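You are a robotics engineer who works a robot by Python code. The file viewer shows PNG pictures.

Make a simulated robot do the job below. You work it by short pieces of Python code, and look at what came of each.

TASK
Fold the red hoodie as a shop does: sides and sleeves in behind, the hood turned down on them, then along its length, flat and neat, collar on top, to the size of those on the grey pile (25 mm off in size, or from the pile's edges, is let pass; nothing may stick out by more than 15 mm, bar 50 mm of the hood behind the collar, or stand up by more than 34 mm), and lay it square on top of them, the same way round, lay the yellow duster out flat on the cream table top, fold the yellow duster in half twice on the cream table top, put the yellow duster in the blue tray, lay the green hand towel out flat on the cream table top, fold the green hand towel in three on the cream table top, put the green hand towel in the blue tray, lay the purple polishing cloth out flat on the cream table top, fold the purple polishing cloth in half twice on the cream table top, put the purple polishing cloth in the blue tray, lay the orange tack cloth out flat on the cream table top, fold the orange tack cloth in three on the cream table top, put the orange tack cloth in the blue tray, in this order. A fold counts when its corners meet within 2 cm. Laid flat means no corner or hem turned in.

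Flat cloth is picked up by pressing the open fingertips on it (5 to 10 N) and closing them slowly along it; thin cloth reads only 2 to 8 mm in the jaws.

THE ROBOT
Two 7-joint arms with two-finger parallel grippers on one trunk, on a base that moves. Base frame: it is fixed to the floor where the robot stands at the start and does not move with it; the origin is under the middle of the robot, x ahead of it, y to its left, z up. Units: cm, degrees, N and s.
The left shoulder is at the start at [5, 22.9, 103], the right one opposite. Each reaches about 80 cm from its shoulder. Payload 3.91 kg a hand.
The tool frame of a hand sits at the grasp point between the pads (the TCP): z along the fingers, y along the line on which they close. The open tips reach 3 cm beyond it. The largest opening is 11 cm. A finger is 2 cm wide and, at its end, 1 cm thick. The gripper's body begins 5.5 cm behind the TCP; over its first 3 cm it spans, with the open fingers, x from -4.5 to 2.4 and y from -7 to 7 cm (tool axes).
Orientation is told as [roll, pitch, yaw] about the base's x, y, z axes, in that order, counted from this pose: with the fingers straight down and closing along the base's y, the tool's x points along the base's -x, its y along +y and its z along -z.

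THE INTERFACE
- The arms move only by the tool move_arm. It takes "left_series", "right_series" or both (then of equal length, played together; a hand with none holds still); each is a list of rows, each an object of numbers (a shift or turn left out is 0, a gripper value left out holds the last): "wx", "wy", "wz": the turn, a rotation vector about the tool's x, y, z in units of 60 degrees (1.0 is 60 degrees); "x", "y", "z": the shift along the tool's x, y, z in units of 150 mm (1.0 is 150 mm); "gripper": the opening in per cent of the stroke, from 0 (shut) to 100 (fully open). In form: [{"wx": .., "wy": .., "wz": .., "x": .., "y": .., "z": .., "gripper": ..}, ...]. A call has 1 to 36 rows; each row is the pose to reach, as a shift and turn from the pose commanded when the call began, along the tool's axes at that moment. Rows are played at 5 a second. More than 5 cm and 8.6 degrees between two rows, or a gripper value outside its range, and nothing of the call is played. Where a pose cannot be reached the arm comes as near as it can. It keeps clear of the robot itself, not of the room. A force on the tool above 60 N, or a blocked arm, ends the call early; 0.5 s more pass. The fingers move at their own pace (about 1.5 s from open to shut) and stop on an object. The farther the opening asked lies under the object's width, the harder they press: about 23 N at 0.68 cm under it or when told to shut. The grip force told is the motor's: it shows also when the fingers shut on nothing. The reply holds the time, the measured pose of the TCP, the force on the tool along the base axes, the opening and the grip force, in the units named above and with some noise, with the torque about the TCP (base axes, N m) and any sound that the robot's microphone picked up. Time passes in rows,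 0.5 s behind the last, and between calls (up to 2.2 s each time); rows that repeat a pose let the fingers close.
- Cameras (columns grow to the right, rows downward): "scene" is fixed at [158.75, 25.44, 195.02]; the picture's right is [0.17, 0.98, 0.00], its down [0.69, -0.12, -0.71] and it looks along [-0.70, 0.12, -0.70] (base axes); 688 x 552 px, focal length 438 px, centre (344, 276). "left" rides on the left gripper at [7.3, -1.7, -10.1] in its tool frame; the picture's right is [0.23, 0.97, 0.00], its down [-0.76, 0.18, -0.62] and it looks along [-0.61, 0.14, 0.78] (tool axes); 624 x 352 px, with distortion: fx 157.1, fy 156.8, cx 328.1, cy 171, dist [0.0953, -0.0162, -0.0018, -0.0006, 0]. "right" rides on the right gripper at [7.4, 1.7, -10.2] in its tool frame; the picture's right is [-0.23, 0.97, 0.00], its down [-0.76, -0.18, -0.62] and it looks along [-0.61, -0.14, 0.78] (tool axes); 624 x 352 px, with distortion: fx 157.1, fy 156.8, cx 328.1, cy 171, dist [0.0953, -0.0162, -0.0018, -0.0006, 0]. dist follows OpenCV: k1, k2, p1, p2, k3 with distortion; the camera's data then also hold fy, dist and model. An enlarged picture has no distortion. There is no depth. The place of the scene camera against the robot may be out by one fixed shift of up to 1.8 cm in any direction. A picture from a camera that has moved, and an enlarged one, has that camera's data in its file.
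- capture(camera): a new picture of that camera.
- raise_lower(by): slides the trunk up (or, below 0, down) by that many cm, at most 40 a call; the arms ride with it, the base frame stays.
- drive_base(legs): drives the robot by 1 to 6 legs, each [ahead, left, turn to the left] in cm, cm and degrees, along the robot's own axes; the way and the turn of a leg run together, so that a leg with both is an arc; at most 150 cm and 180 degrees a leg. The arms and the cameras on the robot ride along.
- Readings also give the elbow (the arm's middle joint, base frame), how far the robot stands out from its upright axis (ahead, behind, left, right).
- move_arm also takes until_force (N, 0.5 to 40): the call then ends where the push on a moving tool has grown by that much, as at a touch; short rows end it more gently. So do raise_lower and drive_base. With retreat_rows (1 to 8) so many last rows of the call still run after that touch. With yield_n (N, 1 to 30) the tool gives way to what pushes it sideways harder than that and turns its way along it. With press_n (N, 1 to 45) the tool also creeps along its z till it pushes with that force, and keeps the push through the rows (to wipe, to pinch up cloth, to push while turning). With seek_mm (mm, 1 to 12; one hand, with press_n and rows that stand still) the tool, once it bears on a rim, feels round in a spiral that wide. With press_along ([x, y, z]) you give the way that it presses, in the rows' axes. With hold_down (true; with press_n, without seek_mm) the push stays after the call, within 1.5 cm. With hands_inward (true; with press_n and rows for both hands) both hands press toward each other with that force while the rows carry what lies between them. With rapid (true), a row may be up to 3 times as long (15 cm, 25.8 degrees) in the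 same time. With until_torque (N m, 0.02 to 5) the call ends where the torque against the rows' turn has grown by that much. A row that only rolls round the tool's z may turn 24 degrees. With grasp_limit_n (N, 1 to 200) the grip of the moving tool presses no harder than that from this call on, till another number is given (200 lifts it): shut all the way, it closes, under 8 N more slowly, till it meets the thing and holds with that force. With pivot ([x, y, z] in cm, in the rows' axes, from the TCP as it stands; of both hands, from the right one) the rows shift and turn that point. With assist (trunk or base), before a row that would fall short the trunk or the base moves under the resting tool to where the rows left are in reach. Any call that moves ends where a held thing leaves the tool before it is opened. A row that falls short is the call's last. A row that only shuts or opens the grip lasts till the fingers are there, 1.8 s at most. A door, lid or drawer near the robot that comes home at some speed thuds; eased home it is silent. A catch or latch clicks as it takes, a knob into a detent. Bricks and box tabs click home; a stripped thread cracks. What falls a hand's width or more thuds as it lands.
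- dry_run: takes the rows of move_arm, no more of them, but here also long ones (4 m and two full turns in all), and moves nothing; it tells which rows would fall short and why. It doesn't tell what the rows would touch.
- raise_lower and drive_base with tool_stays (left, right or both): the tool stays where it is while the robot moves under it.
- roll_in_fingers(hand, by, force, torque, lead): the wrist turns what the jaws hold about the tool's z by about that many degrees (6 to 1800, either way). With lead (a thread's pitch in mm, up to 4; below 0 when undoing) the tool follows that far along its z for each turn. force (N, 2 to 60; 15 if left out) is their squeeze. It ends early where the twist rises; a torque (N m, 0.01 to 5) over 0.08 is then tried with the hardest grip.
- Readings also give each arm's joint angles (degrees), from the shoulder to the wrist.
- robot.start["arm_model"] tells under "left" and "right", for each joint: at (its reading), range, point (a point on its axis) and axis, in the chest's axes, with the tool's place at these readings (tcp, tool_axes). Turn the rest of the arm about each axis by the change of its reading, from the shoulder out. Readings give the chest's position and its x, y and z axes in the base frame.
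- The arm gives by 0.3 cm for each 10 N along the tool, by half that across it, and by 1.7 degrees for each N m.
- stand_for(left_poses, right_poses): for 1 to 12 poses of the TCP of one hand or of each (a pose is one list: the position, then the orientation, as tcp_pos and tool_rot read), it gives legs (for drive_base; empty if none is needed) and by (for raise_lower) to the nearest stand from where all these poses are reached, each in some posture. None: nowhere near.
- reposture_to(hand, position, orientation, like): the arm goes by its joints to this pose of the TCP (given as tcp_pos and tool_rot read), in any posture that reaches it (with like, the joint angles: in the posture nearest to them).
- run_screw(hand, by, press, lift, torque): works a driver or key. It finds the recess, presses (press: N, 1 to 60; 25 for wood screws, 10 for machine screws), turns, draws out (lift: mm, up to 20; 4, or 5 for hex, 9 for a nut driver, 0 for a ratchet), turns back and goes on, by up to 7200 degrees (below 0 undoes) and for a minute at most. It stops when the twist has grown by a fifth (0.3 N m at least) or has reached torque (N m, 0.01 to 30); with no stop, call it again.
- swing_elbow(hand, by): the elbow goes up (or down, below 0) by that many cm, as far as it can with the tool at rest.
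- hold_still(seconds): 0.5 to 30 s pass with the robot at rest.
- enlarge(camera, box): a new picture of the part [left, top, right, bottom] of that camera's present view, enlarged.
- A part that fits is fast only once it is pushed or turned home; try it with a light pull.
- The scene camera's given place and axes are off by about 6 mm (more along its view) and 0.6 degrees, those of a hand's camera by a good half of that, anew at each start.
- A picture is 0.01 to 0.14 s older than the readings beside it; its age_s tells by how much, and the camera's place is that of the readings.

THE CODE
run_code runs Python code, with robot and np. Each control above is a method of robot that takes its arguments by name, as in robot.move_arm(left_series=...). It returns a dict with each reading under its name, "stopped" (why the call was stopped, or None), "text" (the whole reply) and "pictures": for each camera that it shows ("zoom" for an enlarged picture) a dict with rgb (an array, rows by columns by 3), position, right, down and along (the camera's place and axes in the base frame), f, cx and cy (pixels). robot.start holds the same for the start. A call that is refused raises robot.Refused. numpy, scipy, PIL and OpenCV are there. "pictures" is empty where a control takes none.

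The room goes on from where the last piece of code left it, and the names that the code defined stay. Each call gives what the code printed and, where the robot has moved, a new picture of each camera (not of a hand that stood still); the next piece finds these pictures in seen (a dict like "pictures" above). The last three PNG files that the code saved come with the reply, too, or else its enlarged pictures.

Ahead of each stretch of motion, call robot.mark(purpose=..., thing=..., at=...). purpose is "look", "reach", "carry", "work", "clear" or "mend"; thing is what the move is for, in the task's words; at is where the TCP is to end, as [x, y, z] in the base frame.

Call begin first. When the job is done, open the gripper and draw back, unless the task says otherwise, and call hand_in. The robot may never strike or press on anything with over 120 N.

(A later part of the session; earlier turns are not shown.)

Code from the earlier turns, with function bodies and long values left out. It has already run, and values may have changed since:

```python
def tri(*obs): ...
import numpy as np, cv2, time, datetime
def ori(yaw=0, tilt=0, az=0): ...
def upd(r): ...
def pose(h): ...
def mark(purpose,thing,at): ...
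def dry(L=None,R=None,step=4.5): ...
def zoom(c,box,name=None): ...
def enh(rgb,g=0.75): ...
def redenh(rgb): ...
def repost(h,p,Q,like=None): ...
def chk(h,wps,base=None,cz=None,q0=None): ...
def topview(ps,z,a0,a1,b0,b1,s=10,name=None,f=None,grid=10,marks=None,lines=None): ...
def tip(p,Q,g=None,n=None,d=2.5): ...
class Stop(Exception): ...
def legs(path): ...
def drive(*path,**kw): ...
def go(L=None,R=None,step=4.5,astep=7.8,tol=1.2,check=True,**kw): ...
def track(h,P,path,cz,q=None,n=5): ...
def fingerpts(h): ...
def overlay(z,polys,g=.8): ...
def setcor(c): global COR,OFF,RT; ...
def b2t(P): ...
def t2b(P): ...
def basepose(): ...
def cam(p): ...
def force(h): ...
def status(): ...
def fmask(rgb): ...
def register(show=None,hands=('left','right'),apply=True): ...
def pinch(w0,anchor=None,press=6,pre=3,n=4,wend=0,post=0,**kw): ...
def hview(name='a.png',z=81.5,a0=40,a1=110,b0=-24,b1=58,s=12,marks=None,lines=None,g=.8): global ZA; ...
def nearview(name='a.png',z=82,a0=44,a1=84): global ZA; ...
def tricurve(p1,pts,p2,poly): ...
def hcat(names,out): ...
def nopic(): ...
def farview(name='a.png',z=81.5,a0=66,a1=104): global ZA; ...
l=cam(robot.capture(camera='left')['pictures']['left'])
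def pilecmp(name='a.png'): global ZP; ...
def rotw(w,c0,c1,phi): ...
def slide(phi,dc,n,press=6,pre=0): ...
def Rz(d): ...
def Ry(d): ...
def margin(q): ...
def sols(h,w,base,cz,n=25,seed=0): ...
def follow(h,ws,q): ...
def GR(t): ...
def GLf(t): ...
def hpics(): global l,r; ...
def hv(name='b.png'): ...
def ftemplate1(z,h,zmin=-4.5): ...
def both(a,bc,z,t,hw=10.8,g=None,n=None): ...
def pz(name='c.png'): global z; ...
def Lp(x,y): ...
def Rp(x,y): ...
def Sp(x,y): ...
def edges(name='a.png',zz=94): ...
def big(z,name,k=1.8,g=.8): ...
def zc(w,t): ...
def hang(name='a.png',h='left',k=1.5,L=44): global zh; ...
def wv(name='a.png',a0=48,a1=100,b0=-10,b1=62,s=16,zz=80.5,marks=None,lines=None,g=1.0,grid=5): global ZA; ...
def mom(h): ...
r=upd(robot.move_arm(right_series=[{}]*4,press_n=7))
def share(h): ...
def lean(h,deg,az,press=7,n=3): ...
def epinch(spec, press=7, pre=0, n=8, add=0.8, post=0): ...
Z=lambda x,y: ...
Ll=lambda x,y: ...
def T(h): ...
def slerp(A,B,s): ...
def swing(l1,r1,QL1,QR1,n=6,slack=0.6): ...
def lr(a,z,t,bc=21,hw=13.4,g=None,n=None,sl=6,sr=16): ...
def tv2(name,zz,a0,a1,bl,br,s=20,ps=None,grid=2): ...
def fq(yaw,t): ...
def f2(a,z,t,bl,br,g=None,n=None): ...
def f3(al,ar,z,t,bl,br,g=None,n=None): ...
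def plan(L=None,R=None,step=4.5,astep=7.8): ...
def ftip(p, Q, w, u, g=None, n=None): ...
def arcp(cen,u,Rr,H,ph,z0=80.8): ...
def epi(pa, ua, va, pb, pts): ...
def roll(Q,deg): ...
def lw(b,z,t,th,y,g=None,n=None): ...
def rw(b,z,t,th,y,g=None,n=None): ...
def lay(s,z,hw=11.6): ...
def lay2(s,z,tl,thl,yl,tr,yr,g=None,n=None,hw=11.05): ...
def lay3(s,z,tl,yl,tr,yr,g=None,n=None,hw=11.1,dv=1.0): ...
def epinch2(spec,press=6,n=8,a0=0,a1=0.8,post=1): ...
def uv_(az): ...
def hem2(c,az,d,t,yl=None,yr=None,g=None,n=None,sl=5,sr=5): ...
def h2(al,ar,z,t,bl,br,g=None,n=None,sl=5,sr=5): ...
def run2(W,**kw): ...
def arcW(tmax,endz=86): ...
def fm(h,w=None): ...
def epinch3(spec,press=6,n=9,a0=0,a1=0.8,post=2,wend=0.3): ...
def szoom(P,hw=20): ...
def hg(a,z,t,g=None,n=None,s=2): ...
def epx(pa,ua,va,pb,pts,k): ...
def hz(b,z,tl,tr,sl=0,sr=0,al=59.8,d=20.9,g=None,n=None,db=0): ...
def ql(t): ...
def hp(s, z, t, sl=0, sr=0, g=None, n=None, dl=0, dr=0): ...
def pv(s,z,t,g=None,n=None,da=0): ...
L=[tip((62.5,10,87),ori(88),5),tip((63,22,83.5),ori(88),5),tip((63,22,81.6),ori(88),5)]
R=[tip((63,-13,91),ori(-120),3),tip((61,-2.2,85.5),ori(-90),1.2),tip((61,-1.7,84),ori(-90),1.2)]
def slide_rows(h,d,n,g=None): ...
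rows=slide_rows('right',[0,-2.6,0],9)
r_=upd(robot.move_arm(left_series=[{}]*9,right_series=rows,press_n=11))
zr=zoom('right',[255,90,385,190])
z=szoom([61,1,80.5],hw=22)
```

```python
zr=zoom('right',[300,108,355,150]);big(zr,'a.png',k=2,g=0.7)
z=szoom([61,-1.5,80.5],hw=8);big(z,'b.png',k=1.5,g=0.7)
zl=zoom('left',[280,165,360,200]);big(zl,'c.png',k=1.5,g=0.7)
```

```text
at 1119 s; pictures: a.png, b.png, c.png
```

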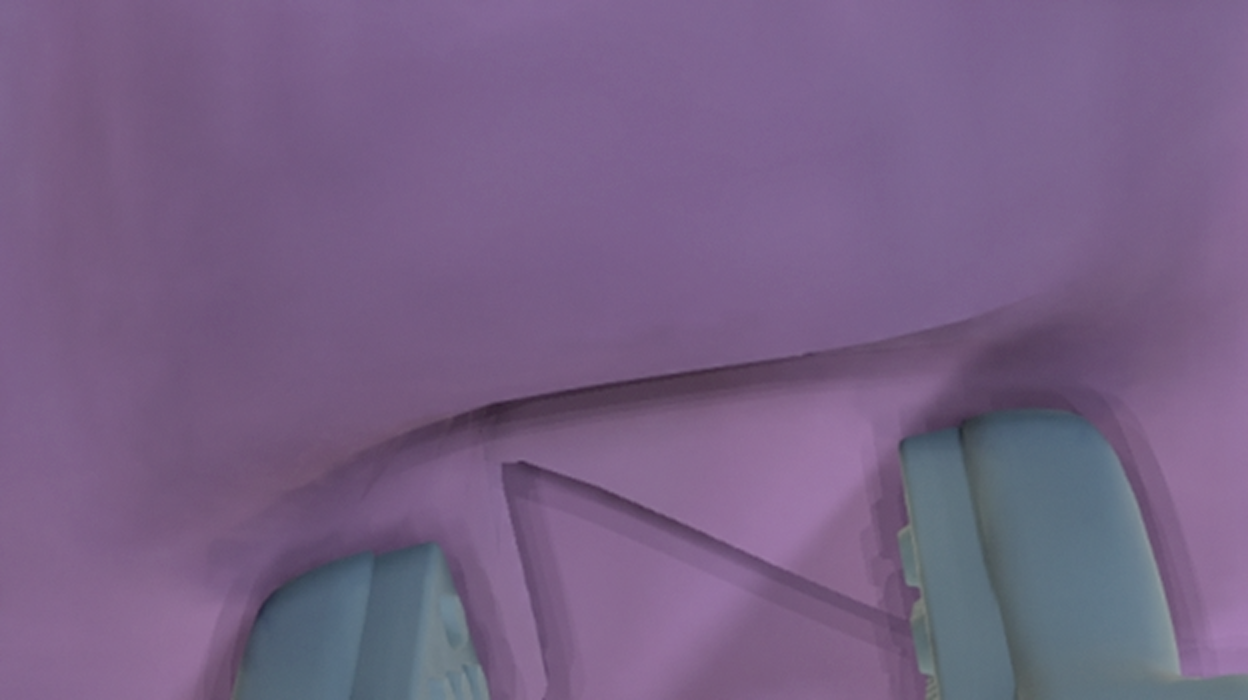

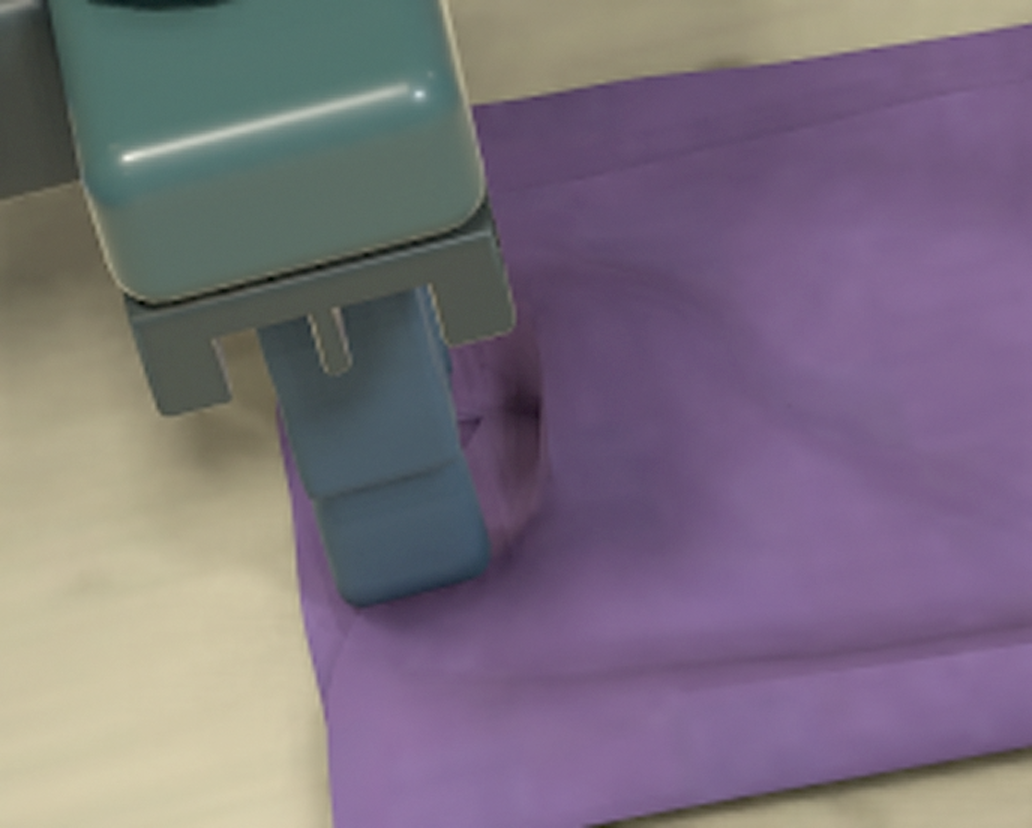

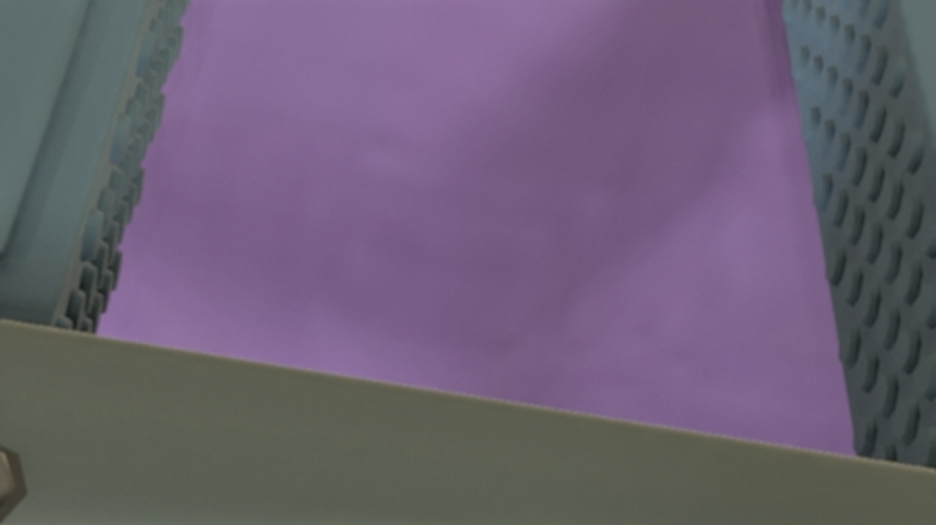

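```python
rows=slide_rows('right',[-1.6,0,0],10,g=(2.3,5.8))
rows+= [rows[-1]]*2
r_=upd(robot.move_arm(left_series=[{}]*12,right_series=rows,press_n=13));status();print(r_['stopped'],share('left'),share('right'))
hpics();zr=zoom('right',[255,90,385,190]);big(zr,'a.png',k=2,g=0.8)
z=szoom([61,1,80.5],hw=22);big(z,'b.png',k=1.6,g=0.7)
```

```text
L tip [63.  21.9 80.7] z [-0. -0. -1.] y [-1.    0.04  0.  ] w 4.97 F [-2.5  0.  11.5] q [79, 48, -107, 121, -109, 73, -16]
R tip [59.7 -3.5 80.7] z [ 0.01  0.   -1.  ] y [ 1.   -0.    0.01] w 5.61 F [ 3.6  1.2 13.7] q [66, 32, -95, 121, -116, 86, 1]
base [27.9  4.6  0.2] chest 116.27 t 1121.4 | 13:56
None (array([-0.93, -0.05,  0.  ]), 11.5) (array([-2.31,  0.07, -0.02]), 13.7)
at 1121 s; pictures: scene, right, a.png, b.png
```

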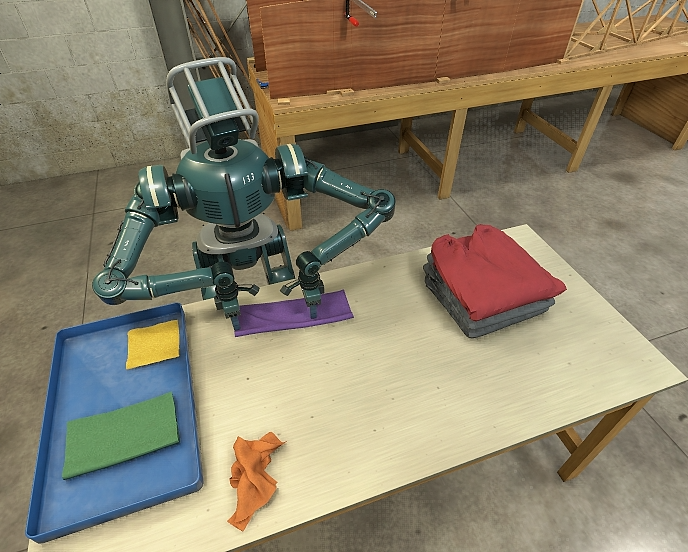

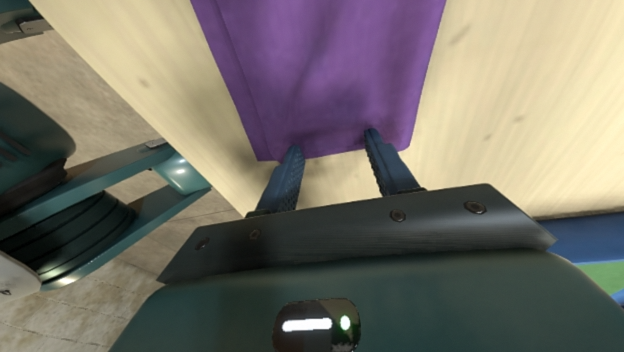

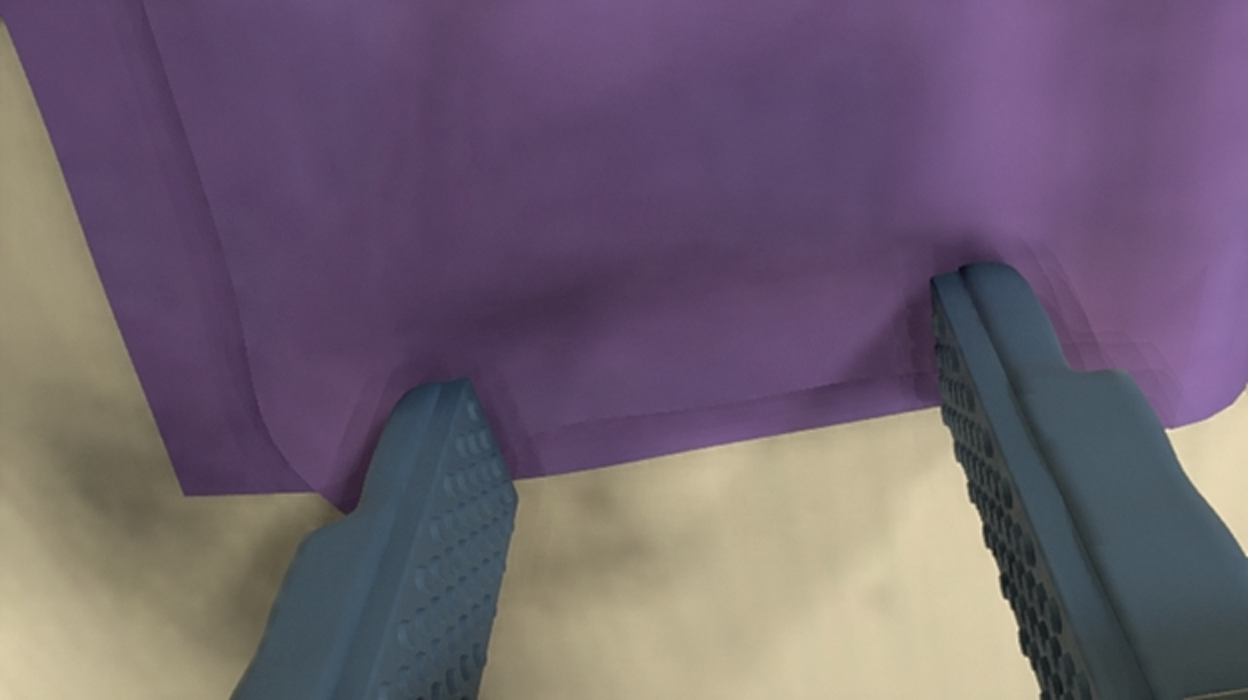

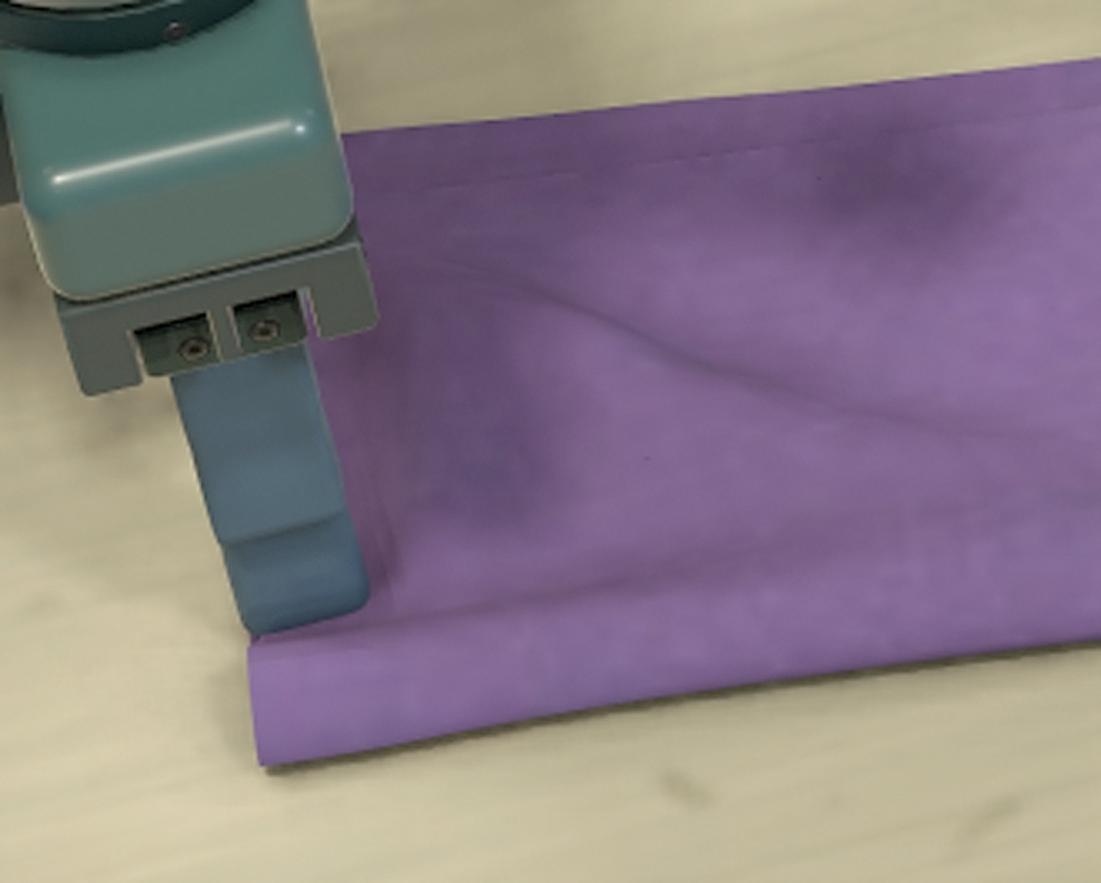

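```python
zr=zoom('right',[235,60,435,200])
topview([r,zr],80.5,50,70,-8,10,s=40,name='a.png',grid=1,marks=[p[:2] for p in fm('right')],f=lambda x:enh(x,0.8))
_=wv('b.png',46,76,-12,42,s=22,zz=80.5,g=0.7,grid=5)
```

```text
at 1121 s; pictures: a.png, b.png
```

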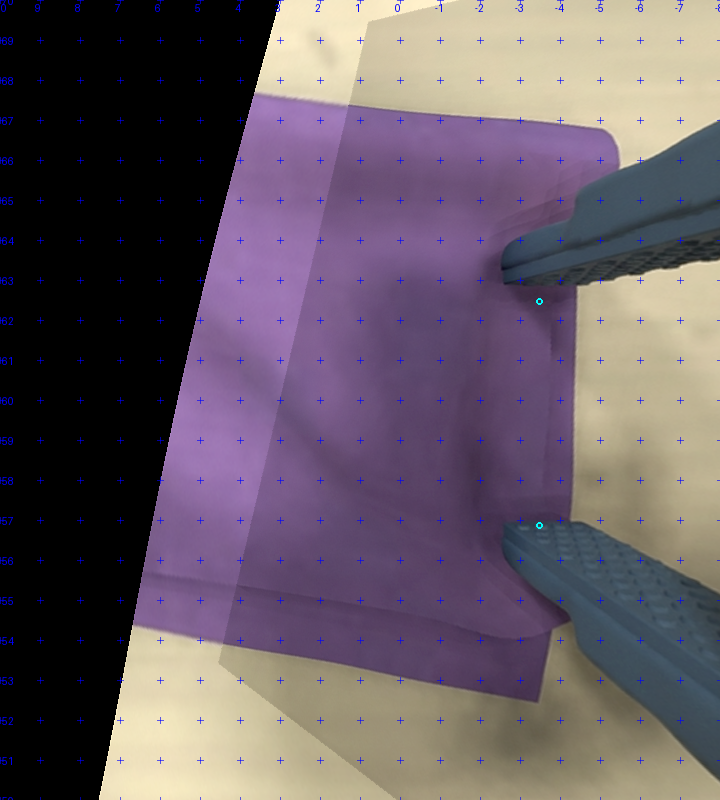

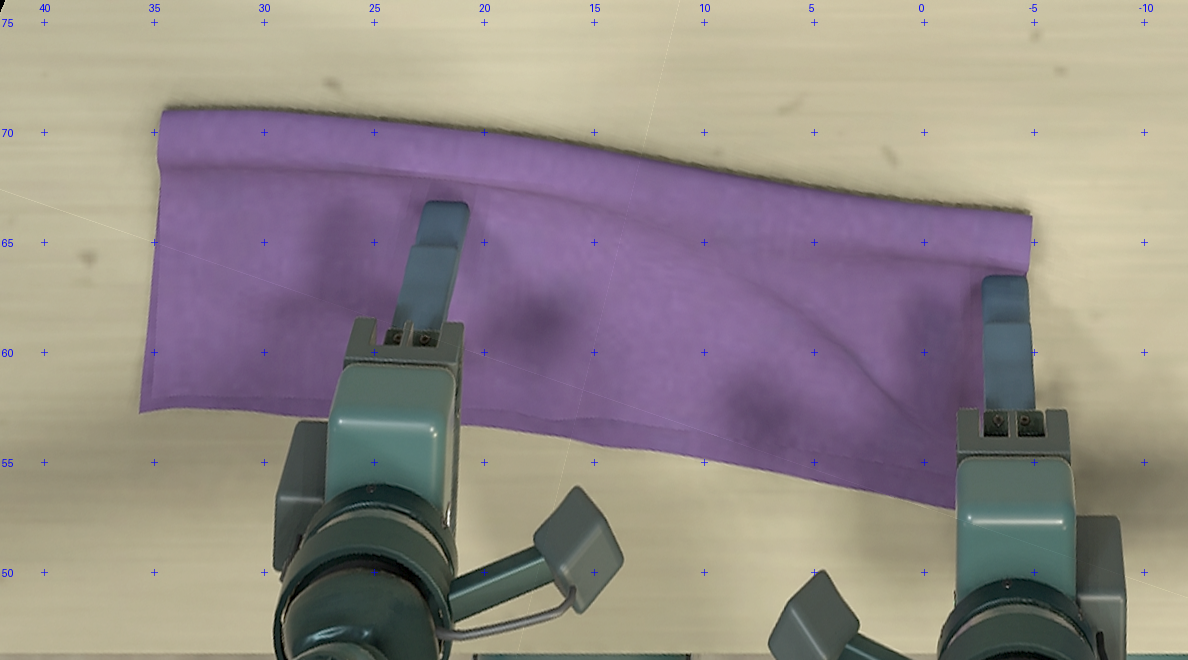

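```python
QLl=Ry(10)@ori(94,30,-90);print(QLl[:,2])
QLl=Ry(-10)@ori(94,30,-90);print(QLl[:,2])
for t in (0,10,20):
    for s in (-1,1):
        Q=Ry(s*t)@ori(94,30,-90)
        if Q[0,2]<=0:
            print(t,Q[:,2].round(2));chk('left',[tip((66,-2.5,81),ori(94)),tip((63,-1.5,90.5),Q)])
print('right')
chk('right',[tip((58,-17,93),ori(-115,55,90)),tip((60,-2,86),ori(-115,55,90)),tip((60,-1,90),ori(-180,45,90)),tip((61,5,95),ori(-180,25,90))])
for bb in (28,31,34):
    print(bb);chk('right',[tip((62,26,95),ori(-180,0,90)),tip((63.5,33,86),ori(-180,25,-90)),tip((63.5,33.5,81.5),ori(-180,35,-90))],base=[27.9,bb,0])
```

```text
[-0.15038373 -0.5        -0.85286853]
[ 0.15038373 -0.5        -0.85286853]
10 [-0.15 -0.5  -0.85]
l [66. -2. 84.] [  76    2 -100   88 -104   79    2] err 0.0 elbow [ 63.  27. 108.]
l [63. -0. 93.] [ 72  25 -84 109 -93  65  -3] err 0.0 elbow [ 61.  39. 107.]
20 [-0.3  -0.5  -0.81]
l [66. -2. 84.] [  76    2 -100   88 -104   79    2] err 0.0 elbow [ 63.  27. 108.]
l [64. -0. 93.] [ 69  23 -80 102 -83  70  -8] err 0.0 elbow [ 60.  38. 106.]
right
r [ 58. -19.  94.] [ 72  92 -95 125 -43  50 -62] err 0.0 elbow [ 34. -49. 116.]
r [60. -4. 87.] [  71   62 -107  124  -67   22  -36] err 0.0 elbow [ 49. -45. 110.]
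r [60. -3. 92.] [  84   58 -108  131  -89   32   63] err 0.0 elbow [ 51. -44. 114.]
r [61.  4. 97.] [ 101   33 -105  126  -89   53   92] err 0.0 elbow [ 60. -33. 121.]
28
r [62. 26. 98.] [ 78  20 -78 116 -97 102  95] err 0.0 elbow [ 62.  -3. 111.]
r [64. 34. 88.] [  75  -10  -95   81 -103  110   92] err 0.0 elbow [ 62.  12. 108.]
r [64. 35. 84.] [  71  -19 -103   65 -106  112   87] err 0.0 elbow [ 60.  17. 106.]
31
r [62. 26. 98.] [ 79  26 -78 120 -96 101  93] err 0.0 elbow [ 61.  -4. 111.]
r [64. 34. 88.] [  76   -4  -95   87 -103  110   93] err 0.0 elbow [ 63.  12. 109.]
r [64. 35. 84.] [  72  -13 -103   73 -105  112   89] err 0.0 elbow [ 61.  17. 106.]
34
r [62. 26. 98.] [ 79  32 -79 123 -95 100  90] err 0.0 elbow [ 60.  -4. 112.]
r [64. 34. 88.] [  76    2  -96   93 -103  110   93] err 0.0 elbow [ 63.  12. 109.]
r [64. 35. 84.] [  72   -7 -103   80 -105  112   91] err 0.0 elbow [ 62.  17. 107.]
at 1121 s; pictures: none, as the robot has not moved
```

```python
rows=slide_rows('right',[-1.2,0.2,0],5)
r_=upd(robot.move_arm(left_series=[{}]*5,right_series=rows,press_n=11));status()
hpics();zr=zoom('right',[235,60,435,200])
topview([r,zr],80.5,48,70,-8,10,s=36,name='a.png',grid=1,marks=[p[:2] for p in fm('right')],f=lambda x:enh(x,0.8))
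pr=T('right');pl=T('left')
mark('reach','purple polishing cloth',[66.5,-2.5,83.5])
R=[tip(pr+[0,0,1.5],ori(-90),5.6,2),tip(pr+[0,-2,5],ori(-92,6,90),5.4),tip((58,-17,93),ori(-115,50,90),4.5),tip((58,-17,93),ori(-115,50,90),4.5)]
L=[tip(pl,ori(88),5,2),tip(pl+[0,-0.5,3],ori(88),5),tip((65.5,6,87),ori(91),4.6),tip((66.5,-2,85),ori(93),4.4)]
go(L=L,R=R);status();hpics()
_=wv('b.png',46,76,-12,42,s=22,zz=80.5,g=0.7,grid=5)
zl=zoom('left',[235,70,435,200])
topview([l,zl],80.5,50,72,-9,9,s=36,name='c.png',grid=1,marks=[p[:2] for p in fm('left')],f=lambda x:enh(x,0.8))
```

```text
L tip [63.  21.8 80.7] z [-0.   -0.01 -1.  ] y [-1.    0.04  0.  ] w 4.97 F [-1.3 -0.5 11.9] q [79, 48, -107, 121, -109, 73, -16]
R tip [58.5 -3.2 80.8] z [ 0.01  0.   -1.  ] y [1.   0.   0.01] w 5.65 F [ 3.   1.2 11.4] q [66, 32, -95, 123, -117, 86, 3]
base [27.9  4.6  0.2] chest 116.26 t 1122.7 | 13:58
L tip [66.7 -1.7 84.5] z [ 0.01  0.   -1.  ] y [-1.   -0.06 -0.01] w 4.39 F [-0.1  0.4  0.3] q [81, 5, -98, 92, -100, 82, 2]
R tip [ 57.6 -17.2  92.6] z [-0.    0.76 -0.65] y [ 0.9  -0.28 -0.33] w 4.56 F [-0.3  0.5 -0.5] q [56, 92, -78, 128, -51, 50, -53]
base [27.9  4.6  0.2] chest 116.12 t 1125.7 | 13:58
at 1126 s; pictures: scene, right, left, a.png, b.png, c.png
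```

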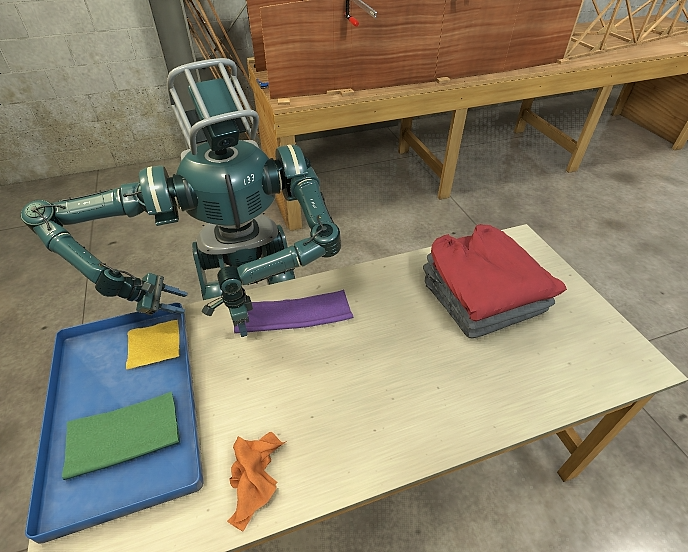

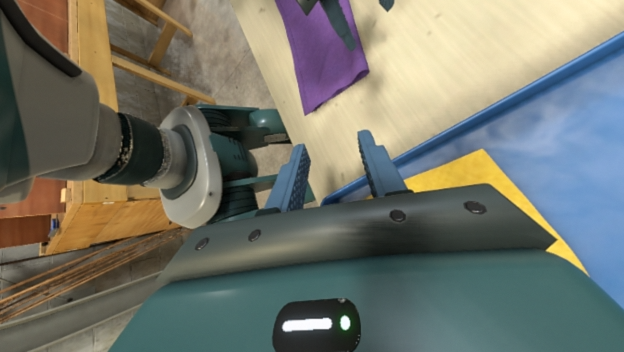

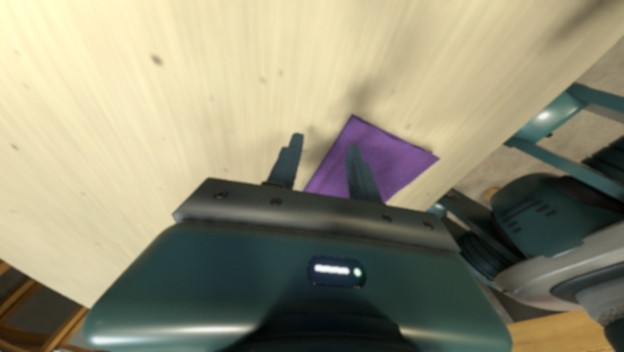

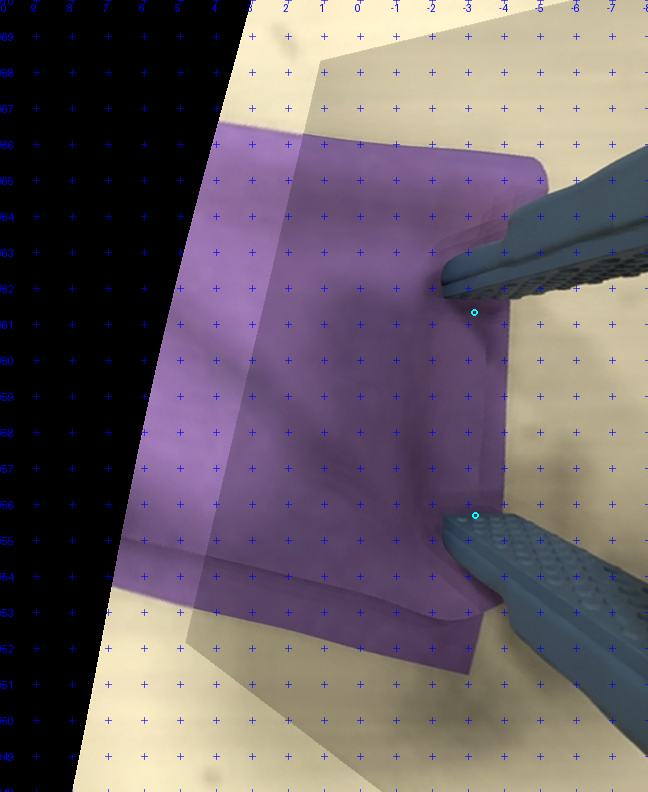

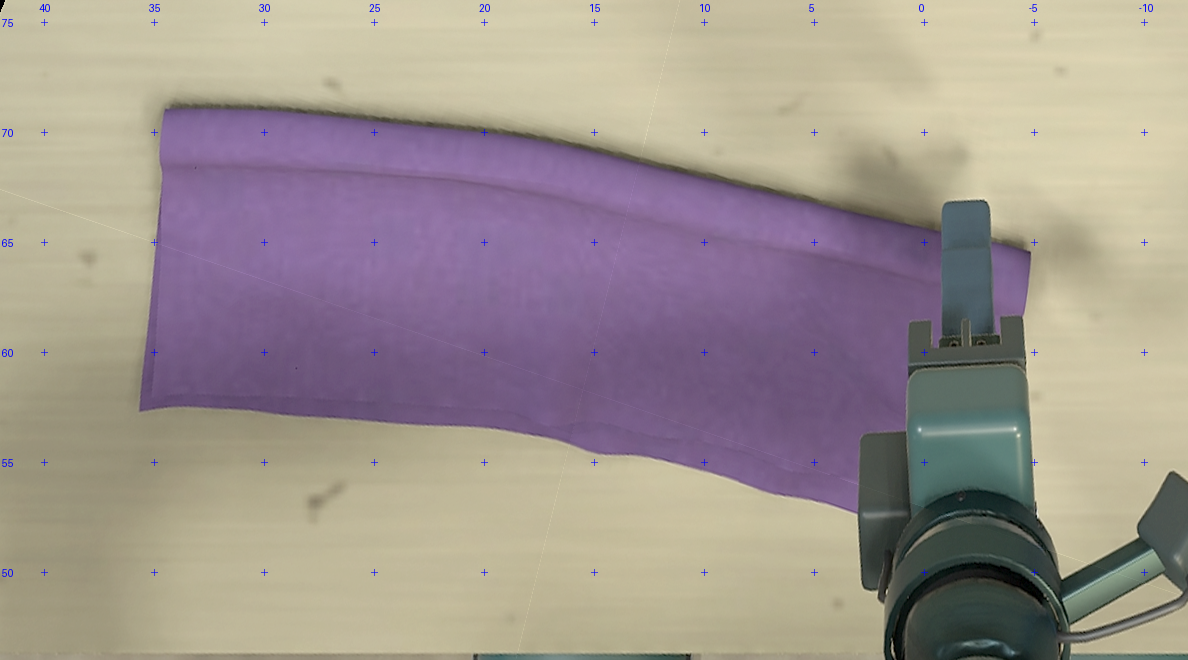

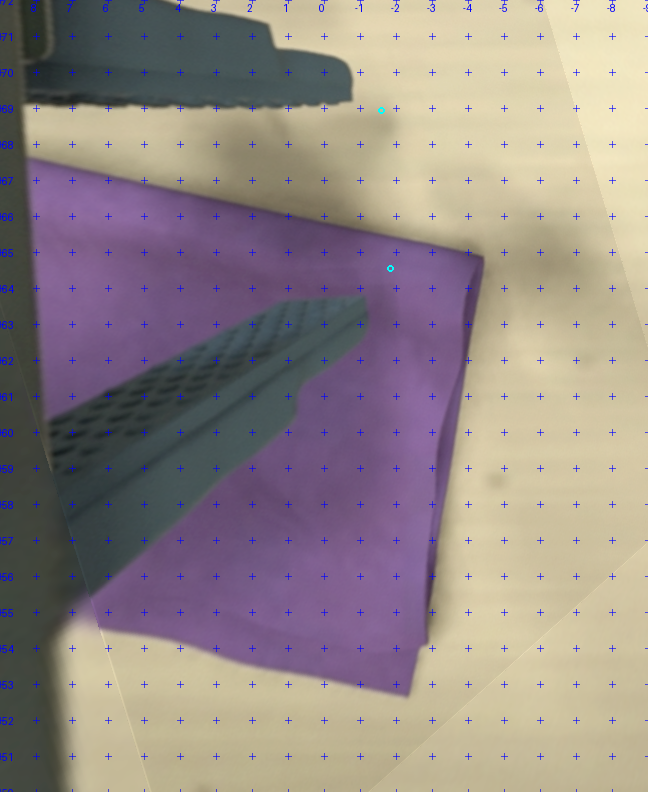

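```python
zr=zoom('right',[285,45,390,125]);big(zr,'a.png',k=2,g=0.8)
zl=zoom('left',[335,100,450,180]);big(zl,'b.png',k=2,g=0.8)
```

```text
at 1126 s; pictures: a.png, b.png
```

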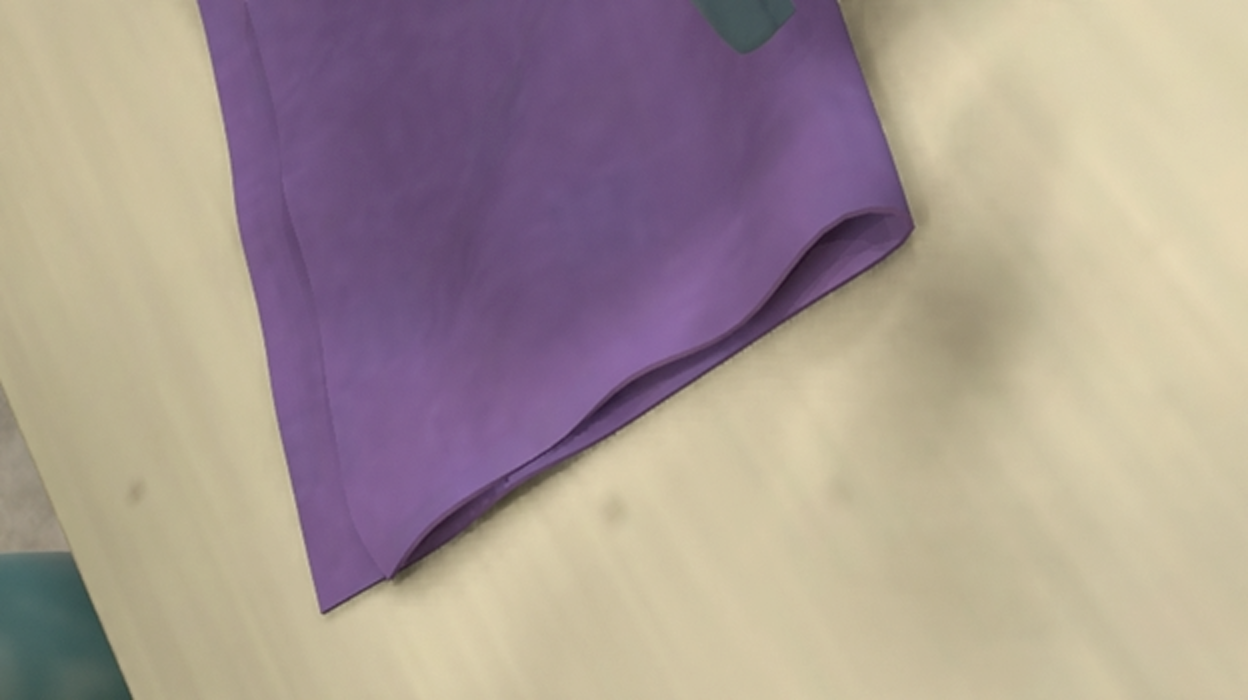

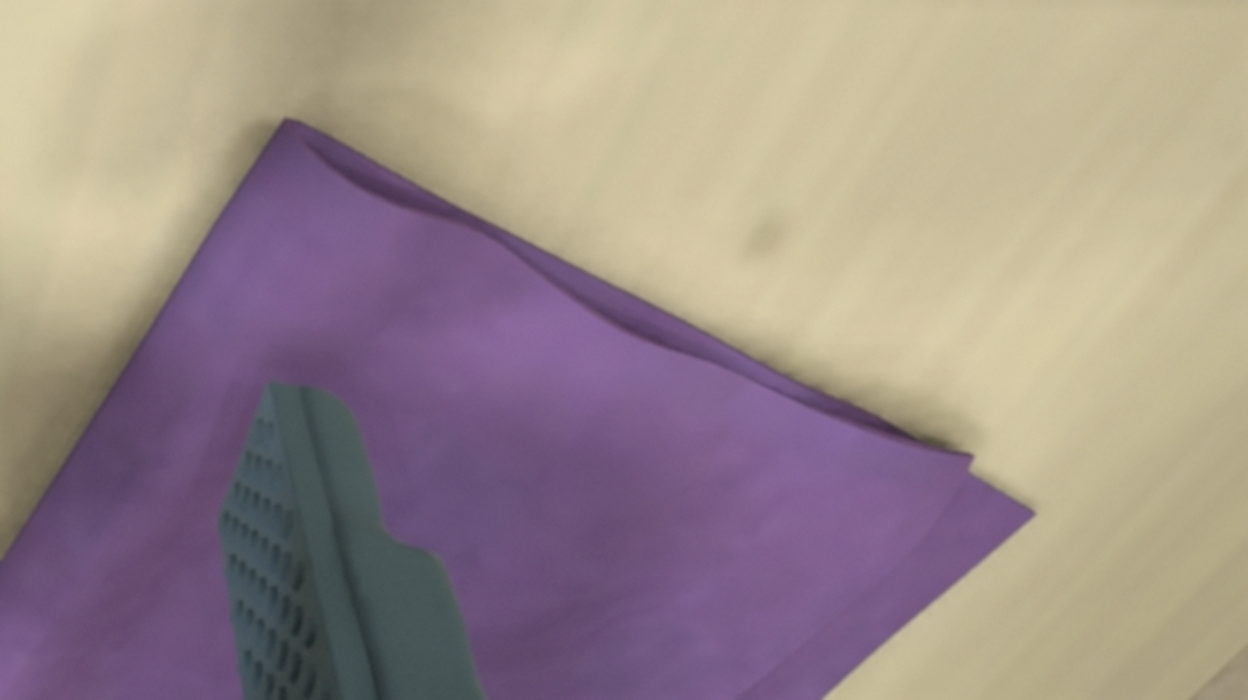

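```python
zr2=zoom('right',[308,90,348,118]);big(zr2,'a.png',k=2,g=0.7)
X1,e=tri((zr,323/2,612/2),(zl,1036/2,513/2));X2,e2=tri((zr,390/2,579/2),(zl,972/2,456/2));X3,e3=tri((zr,913/2,228/2),(zl,287/2,119/2))
print(X1.round(2),e,X2.round(2),e2,X3.round(2),e3)
```

```text
[51.24 -1.78 79.11] [0.01, 0.01] [53.11 -2.46 79.37] [0.02, 0.02] [64.94 -4.49 80.24] [0.21, 0.21]
at 1126 s; pictures: a.png
```

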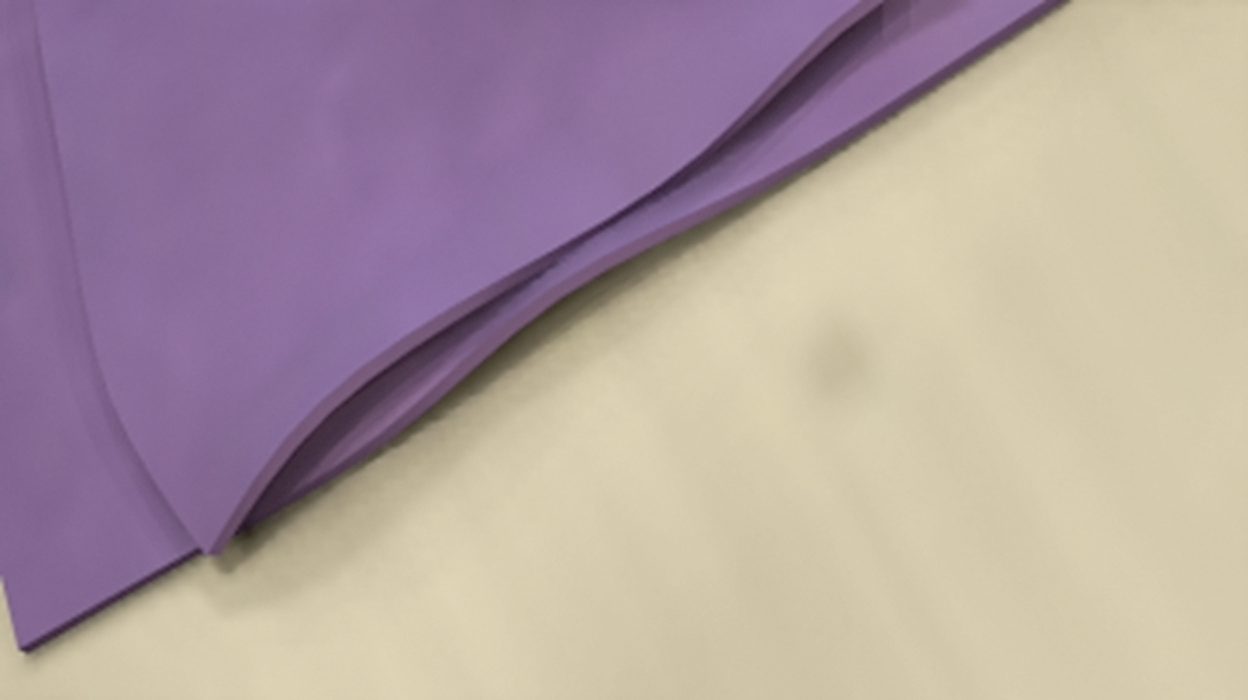

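```python
mark('mend','purple polishing cloth',[54.7,-1.5,83])
Qc=ori(79,2.2,169)
print(Qc[:,2],Qc[:,1])
go(L=[tip((59,-1.5,84.5),ori(84),3.5),tip((54.7,-1.5,82.3),Qc,3.1)]);status();hpics()
zl=zoom('left',[255,85,405,185])
topview([l,zl],80.3,49,62,-7,7,s=50,name='c.png',grid=1,marks=[p[:2] for p in fm('left')],f=lambda x:enh(x,0.8));print(fm('left'))
```

```text
[-0.03768252  0.00732474 -0.99926292] [-0.98090364  0.19066835  0.03838781]
L tip [54.8 -1.5 82.5] z [-0.04  0.01 -1.  ] y [-0.98  0.19  0.04] w 3.07 F [0.2 0.2 0.2] q [78, 3, -103, 110, -104, 82, 7]
R tip [ 57.6 -17.2  92.6] z [-0.    0.76 -0.65] y [ 0.9  -0.28 -0.33] w 4.56 F [-0.2  0.4  0.3] q [56, 92, -78, 128, -51, 50, -53]
base [27.9  4.6  0.2] chest 116.12 t 1127.0 | 14:00
[array([56.26749557, -1.74939329, 81.92835238]), array([53.25878361, -1.15271488, 82.05691064])]
at 1127 s; pictures: scene, left, c.png
```

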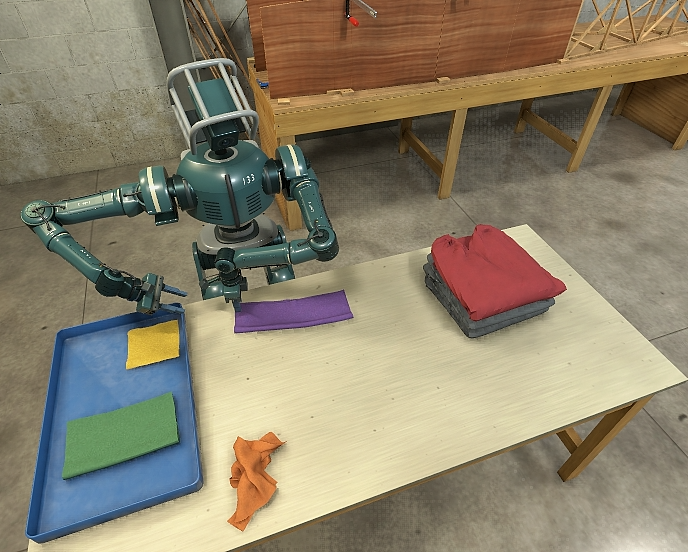

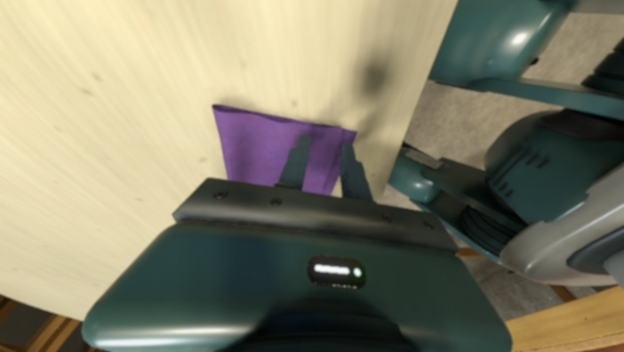

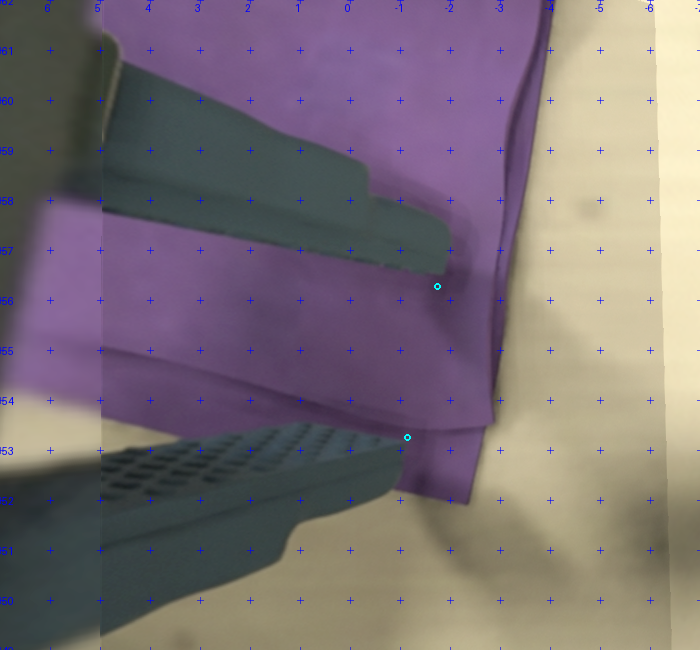

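```python
Qc=ori(79,2.0,-11)
go(L=[tip((54.15,-1.5,81.1),Qc,3.1)],step=0.8)
r_=upd(robot.move_arm(left_series=[{}]*4,press_n=6));status();print(share('left'),fm('left'));hpics()
zl=zoom('left',[275,95,385,170])
topview([l,zl],80.3,49,60,-6,5,s=60,name='c.png',grid=1,marks=[p[:2] for p in fm('left')],f=lambda x:enh(x,0.8))
```

```text
L tip [54.1 -1.7 80.8] z [ 0.03 -0.01 -1.  ] y [-0.98  0.18 -0.03] w 3.07 F [0.2 0.9 6.8] q [76, 2, -106, 111, -111, 80, 12]
R tip [ 57.6 -17.2  92.6] z [-0.    0.76 -0.65] y [ 0.9  -0.28 -0.33] w 4.56 F [ 0.1 -0.2  0.2] q [56, 92, -78, 128, -51, 50, -53]
base [27.9  4.6  0.2] chest 116.14 t 1128.8 | 14:00
(array([-1.03,  1.08, -0.04]), 6.8) [array([55.57823017, -1.95853007, 80.2968626 ]), array([52.56208689, -1.39329999, 80.20578737])]
at 1129 s; pictures: scene, left, c.png
```

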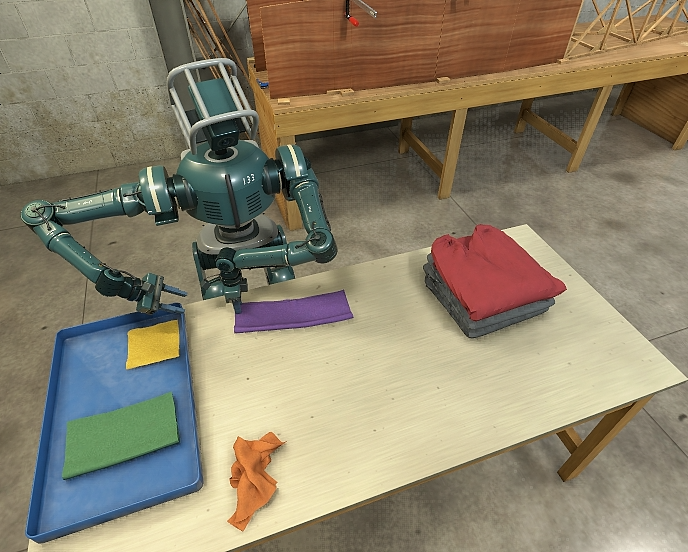

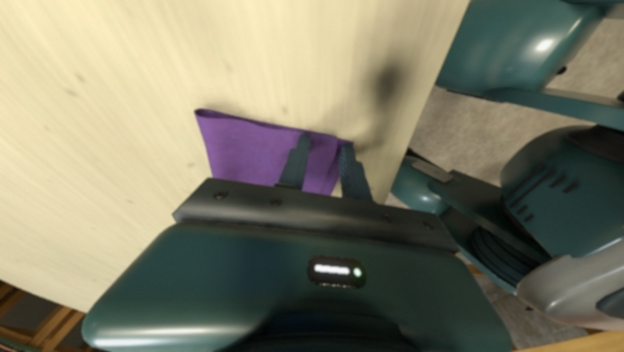

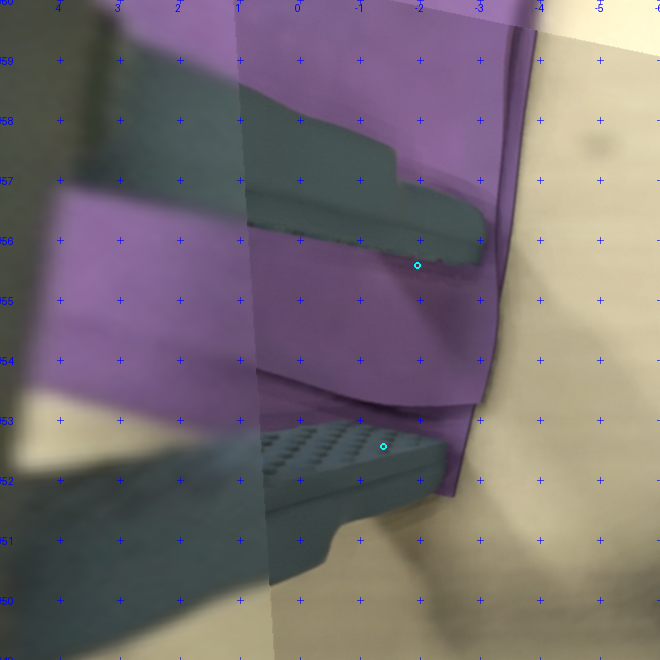

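```python
rows=slide_rows('left',np.array([-0.98,0.19,0])*0.62,4,g=(3.1,1.85));rows+=[rows[-1]]*2
r_=upd(robot.move_arm(left_series=rows,press_n=6));status();print(share('left'),fm('left'));hpics()
zl=zoom('left',[185,80,385,190])
topview([l,zl],80.3,49,68,-7,7,s=40,name='c.png',grid=1,marks=[p[:2] for p in fm('left')],f=lambda x:enh(x,0.8))
zr=zoom('right',[285,45,390,125]);big(zr,'a.png',k=2,g=0.8)
```

```text
L tip [53.2 -1.5 80.9] z [ 0.03 -0.01 -1.  ] y [-0.98  0.19 -0.03] w 1.78 F [-0.   0.7  5. ] q [76, 2, -107, 112, -112, 81, 14]
R tip [ 57.6 -17.2  92.5] z [-0.    0.76 -0.65] y [ 0.9  -0.28 -0.33] w 4.56 F [0.1 0.8 0.3] q [56, 92, -78, 128, -51, 50, -53]
base [27.9  4.6  0.2] chest 116.12 t 1130.7 | 14:00
(array([-0.07, -0.21, -0.  ]), 5.0) [array([54.14051023, -1.63583357, 80.38288807]), array([52.39262402, -1.3050243 , 80.32076697])]
at 1131 s; pictures: scene, left, c.png, a.png
```

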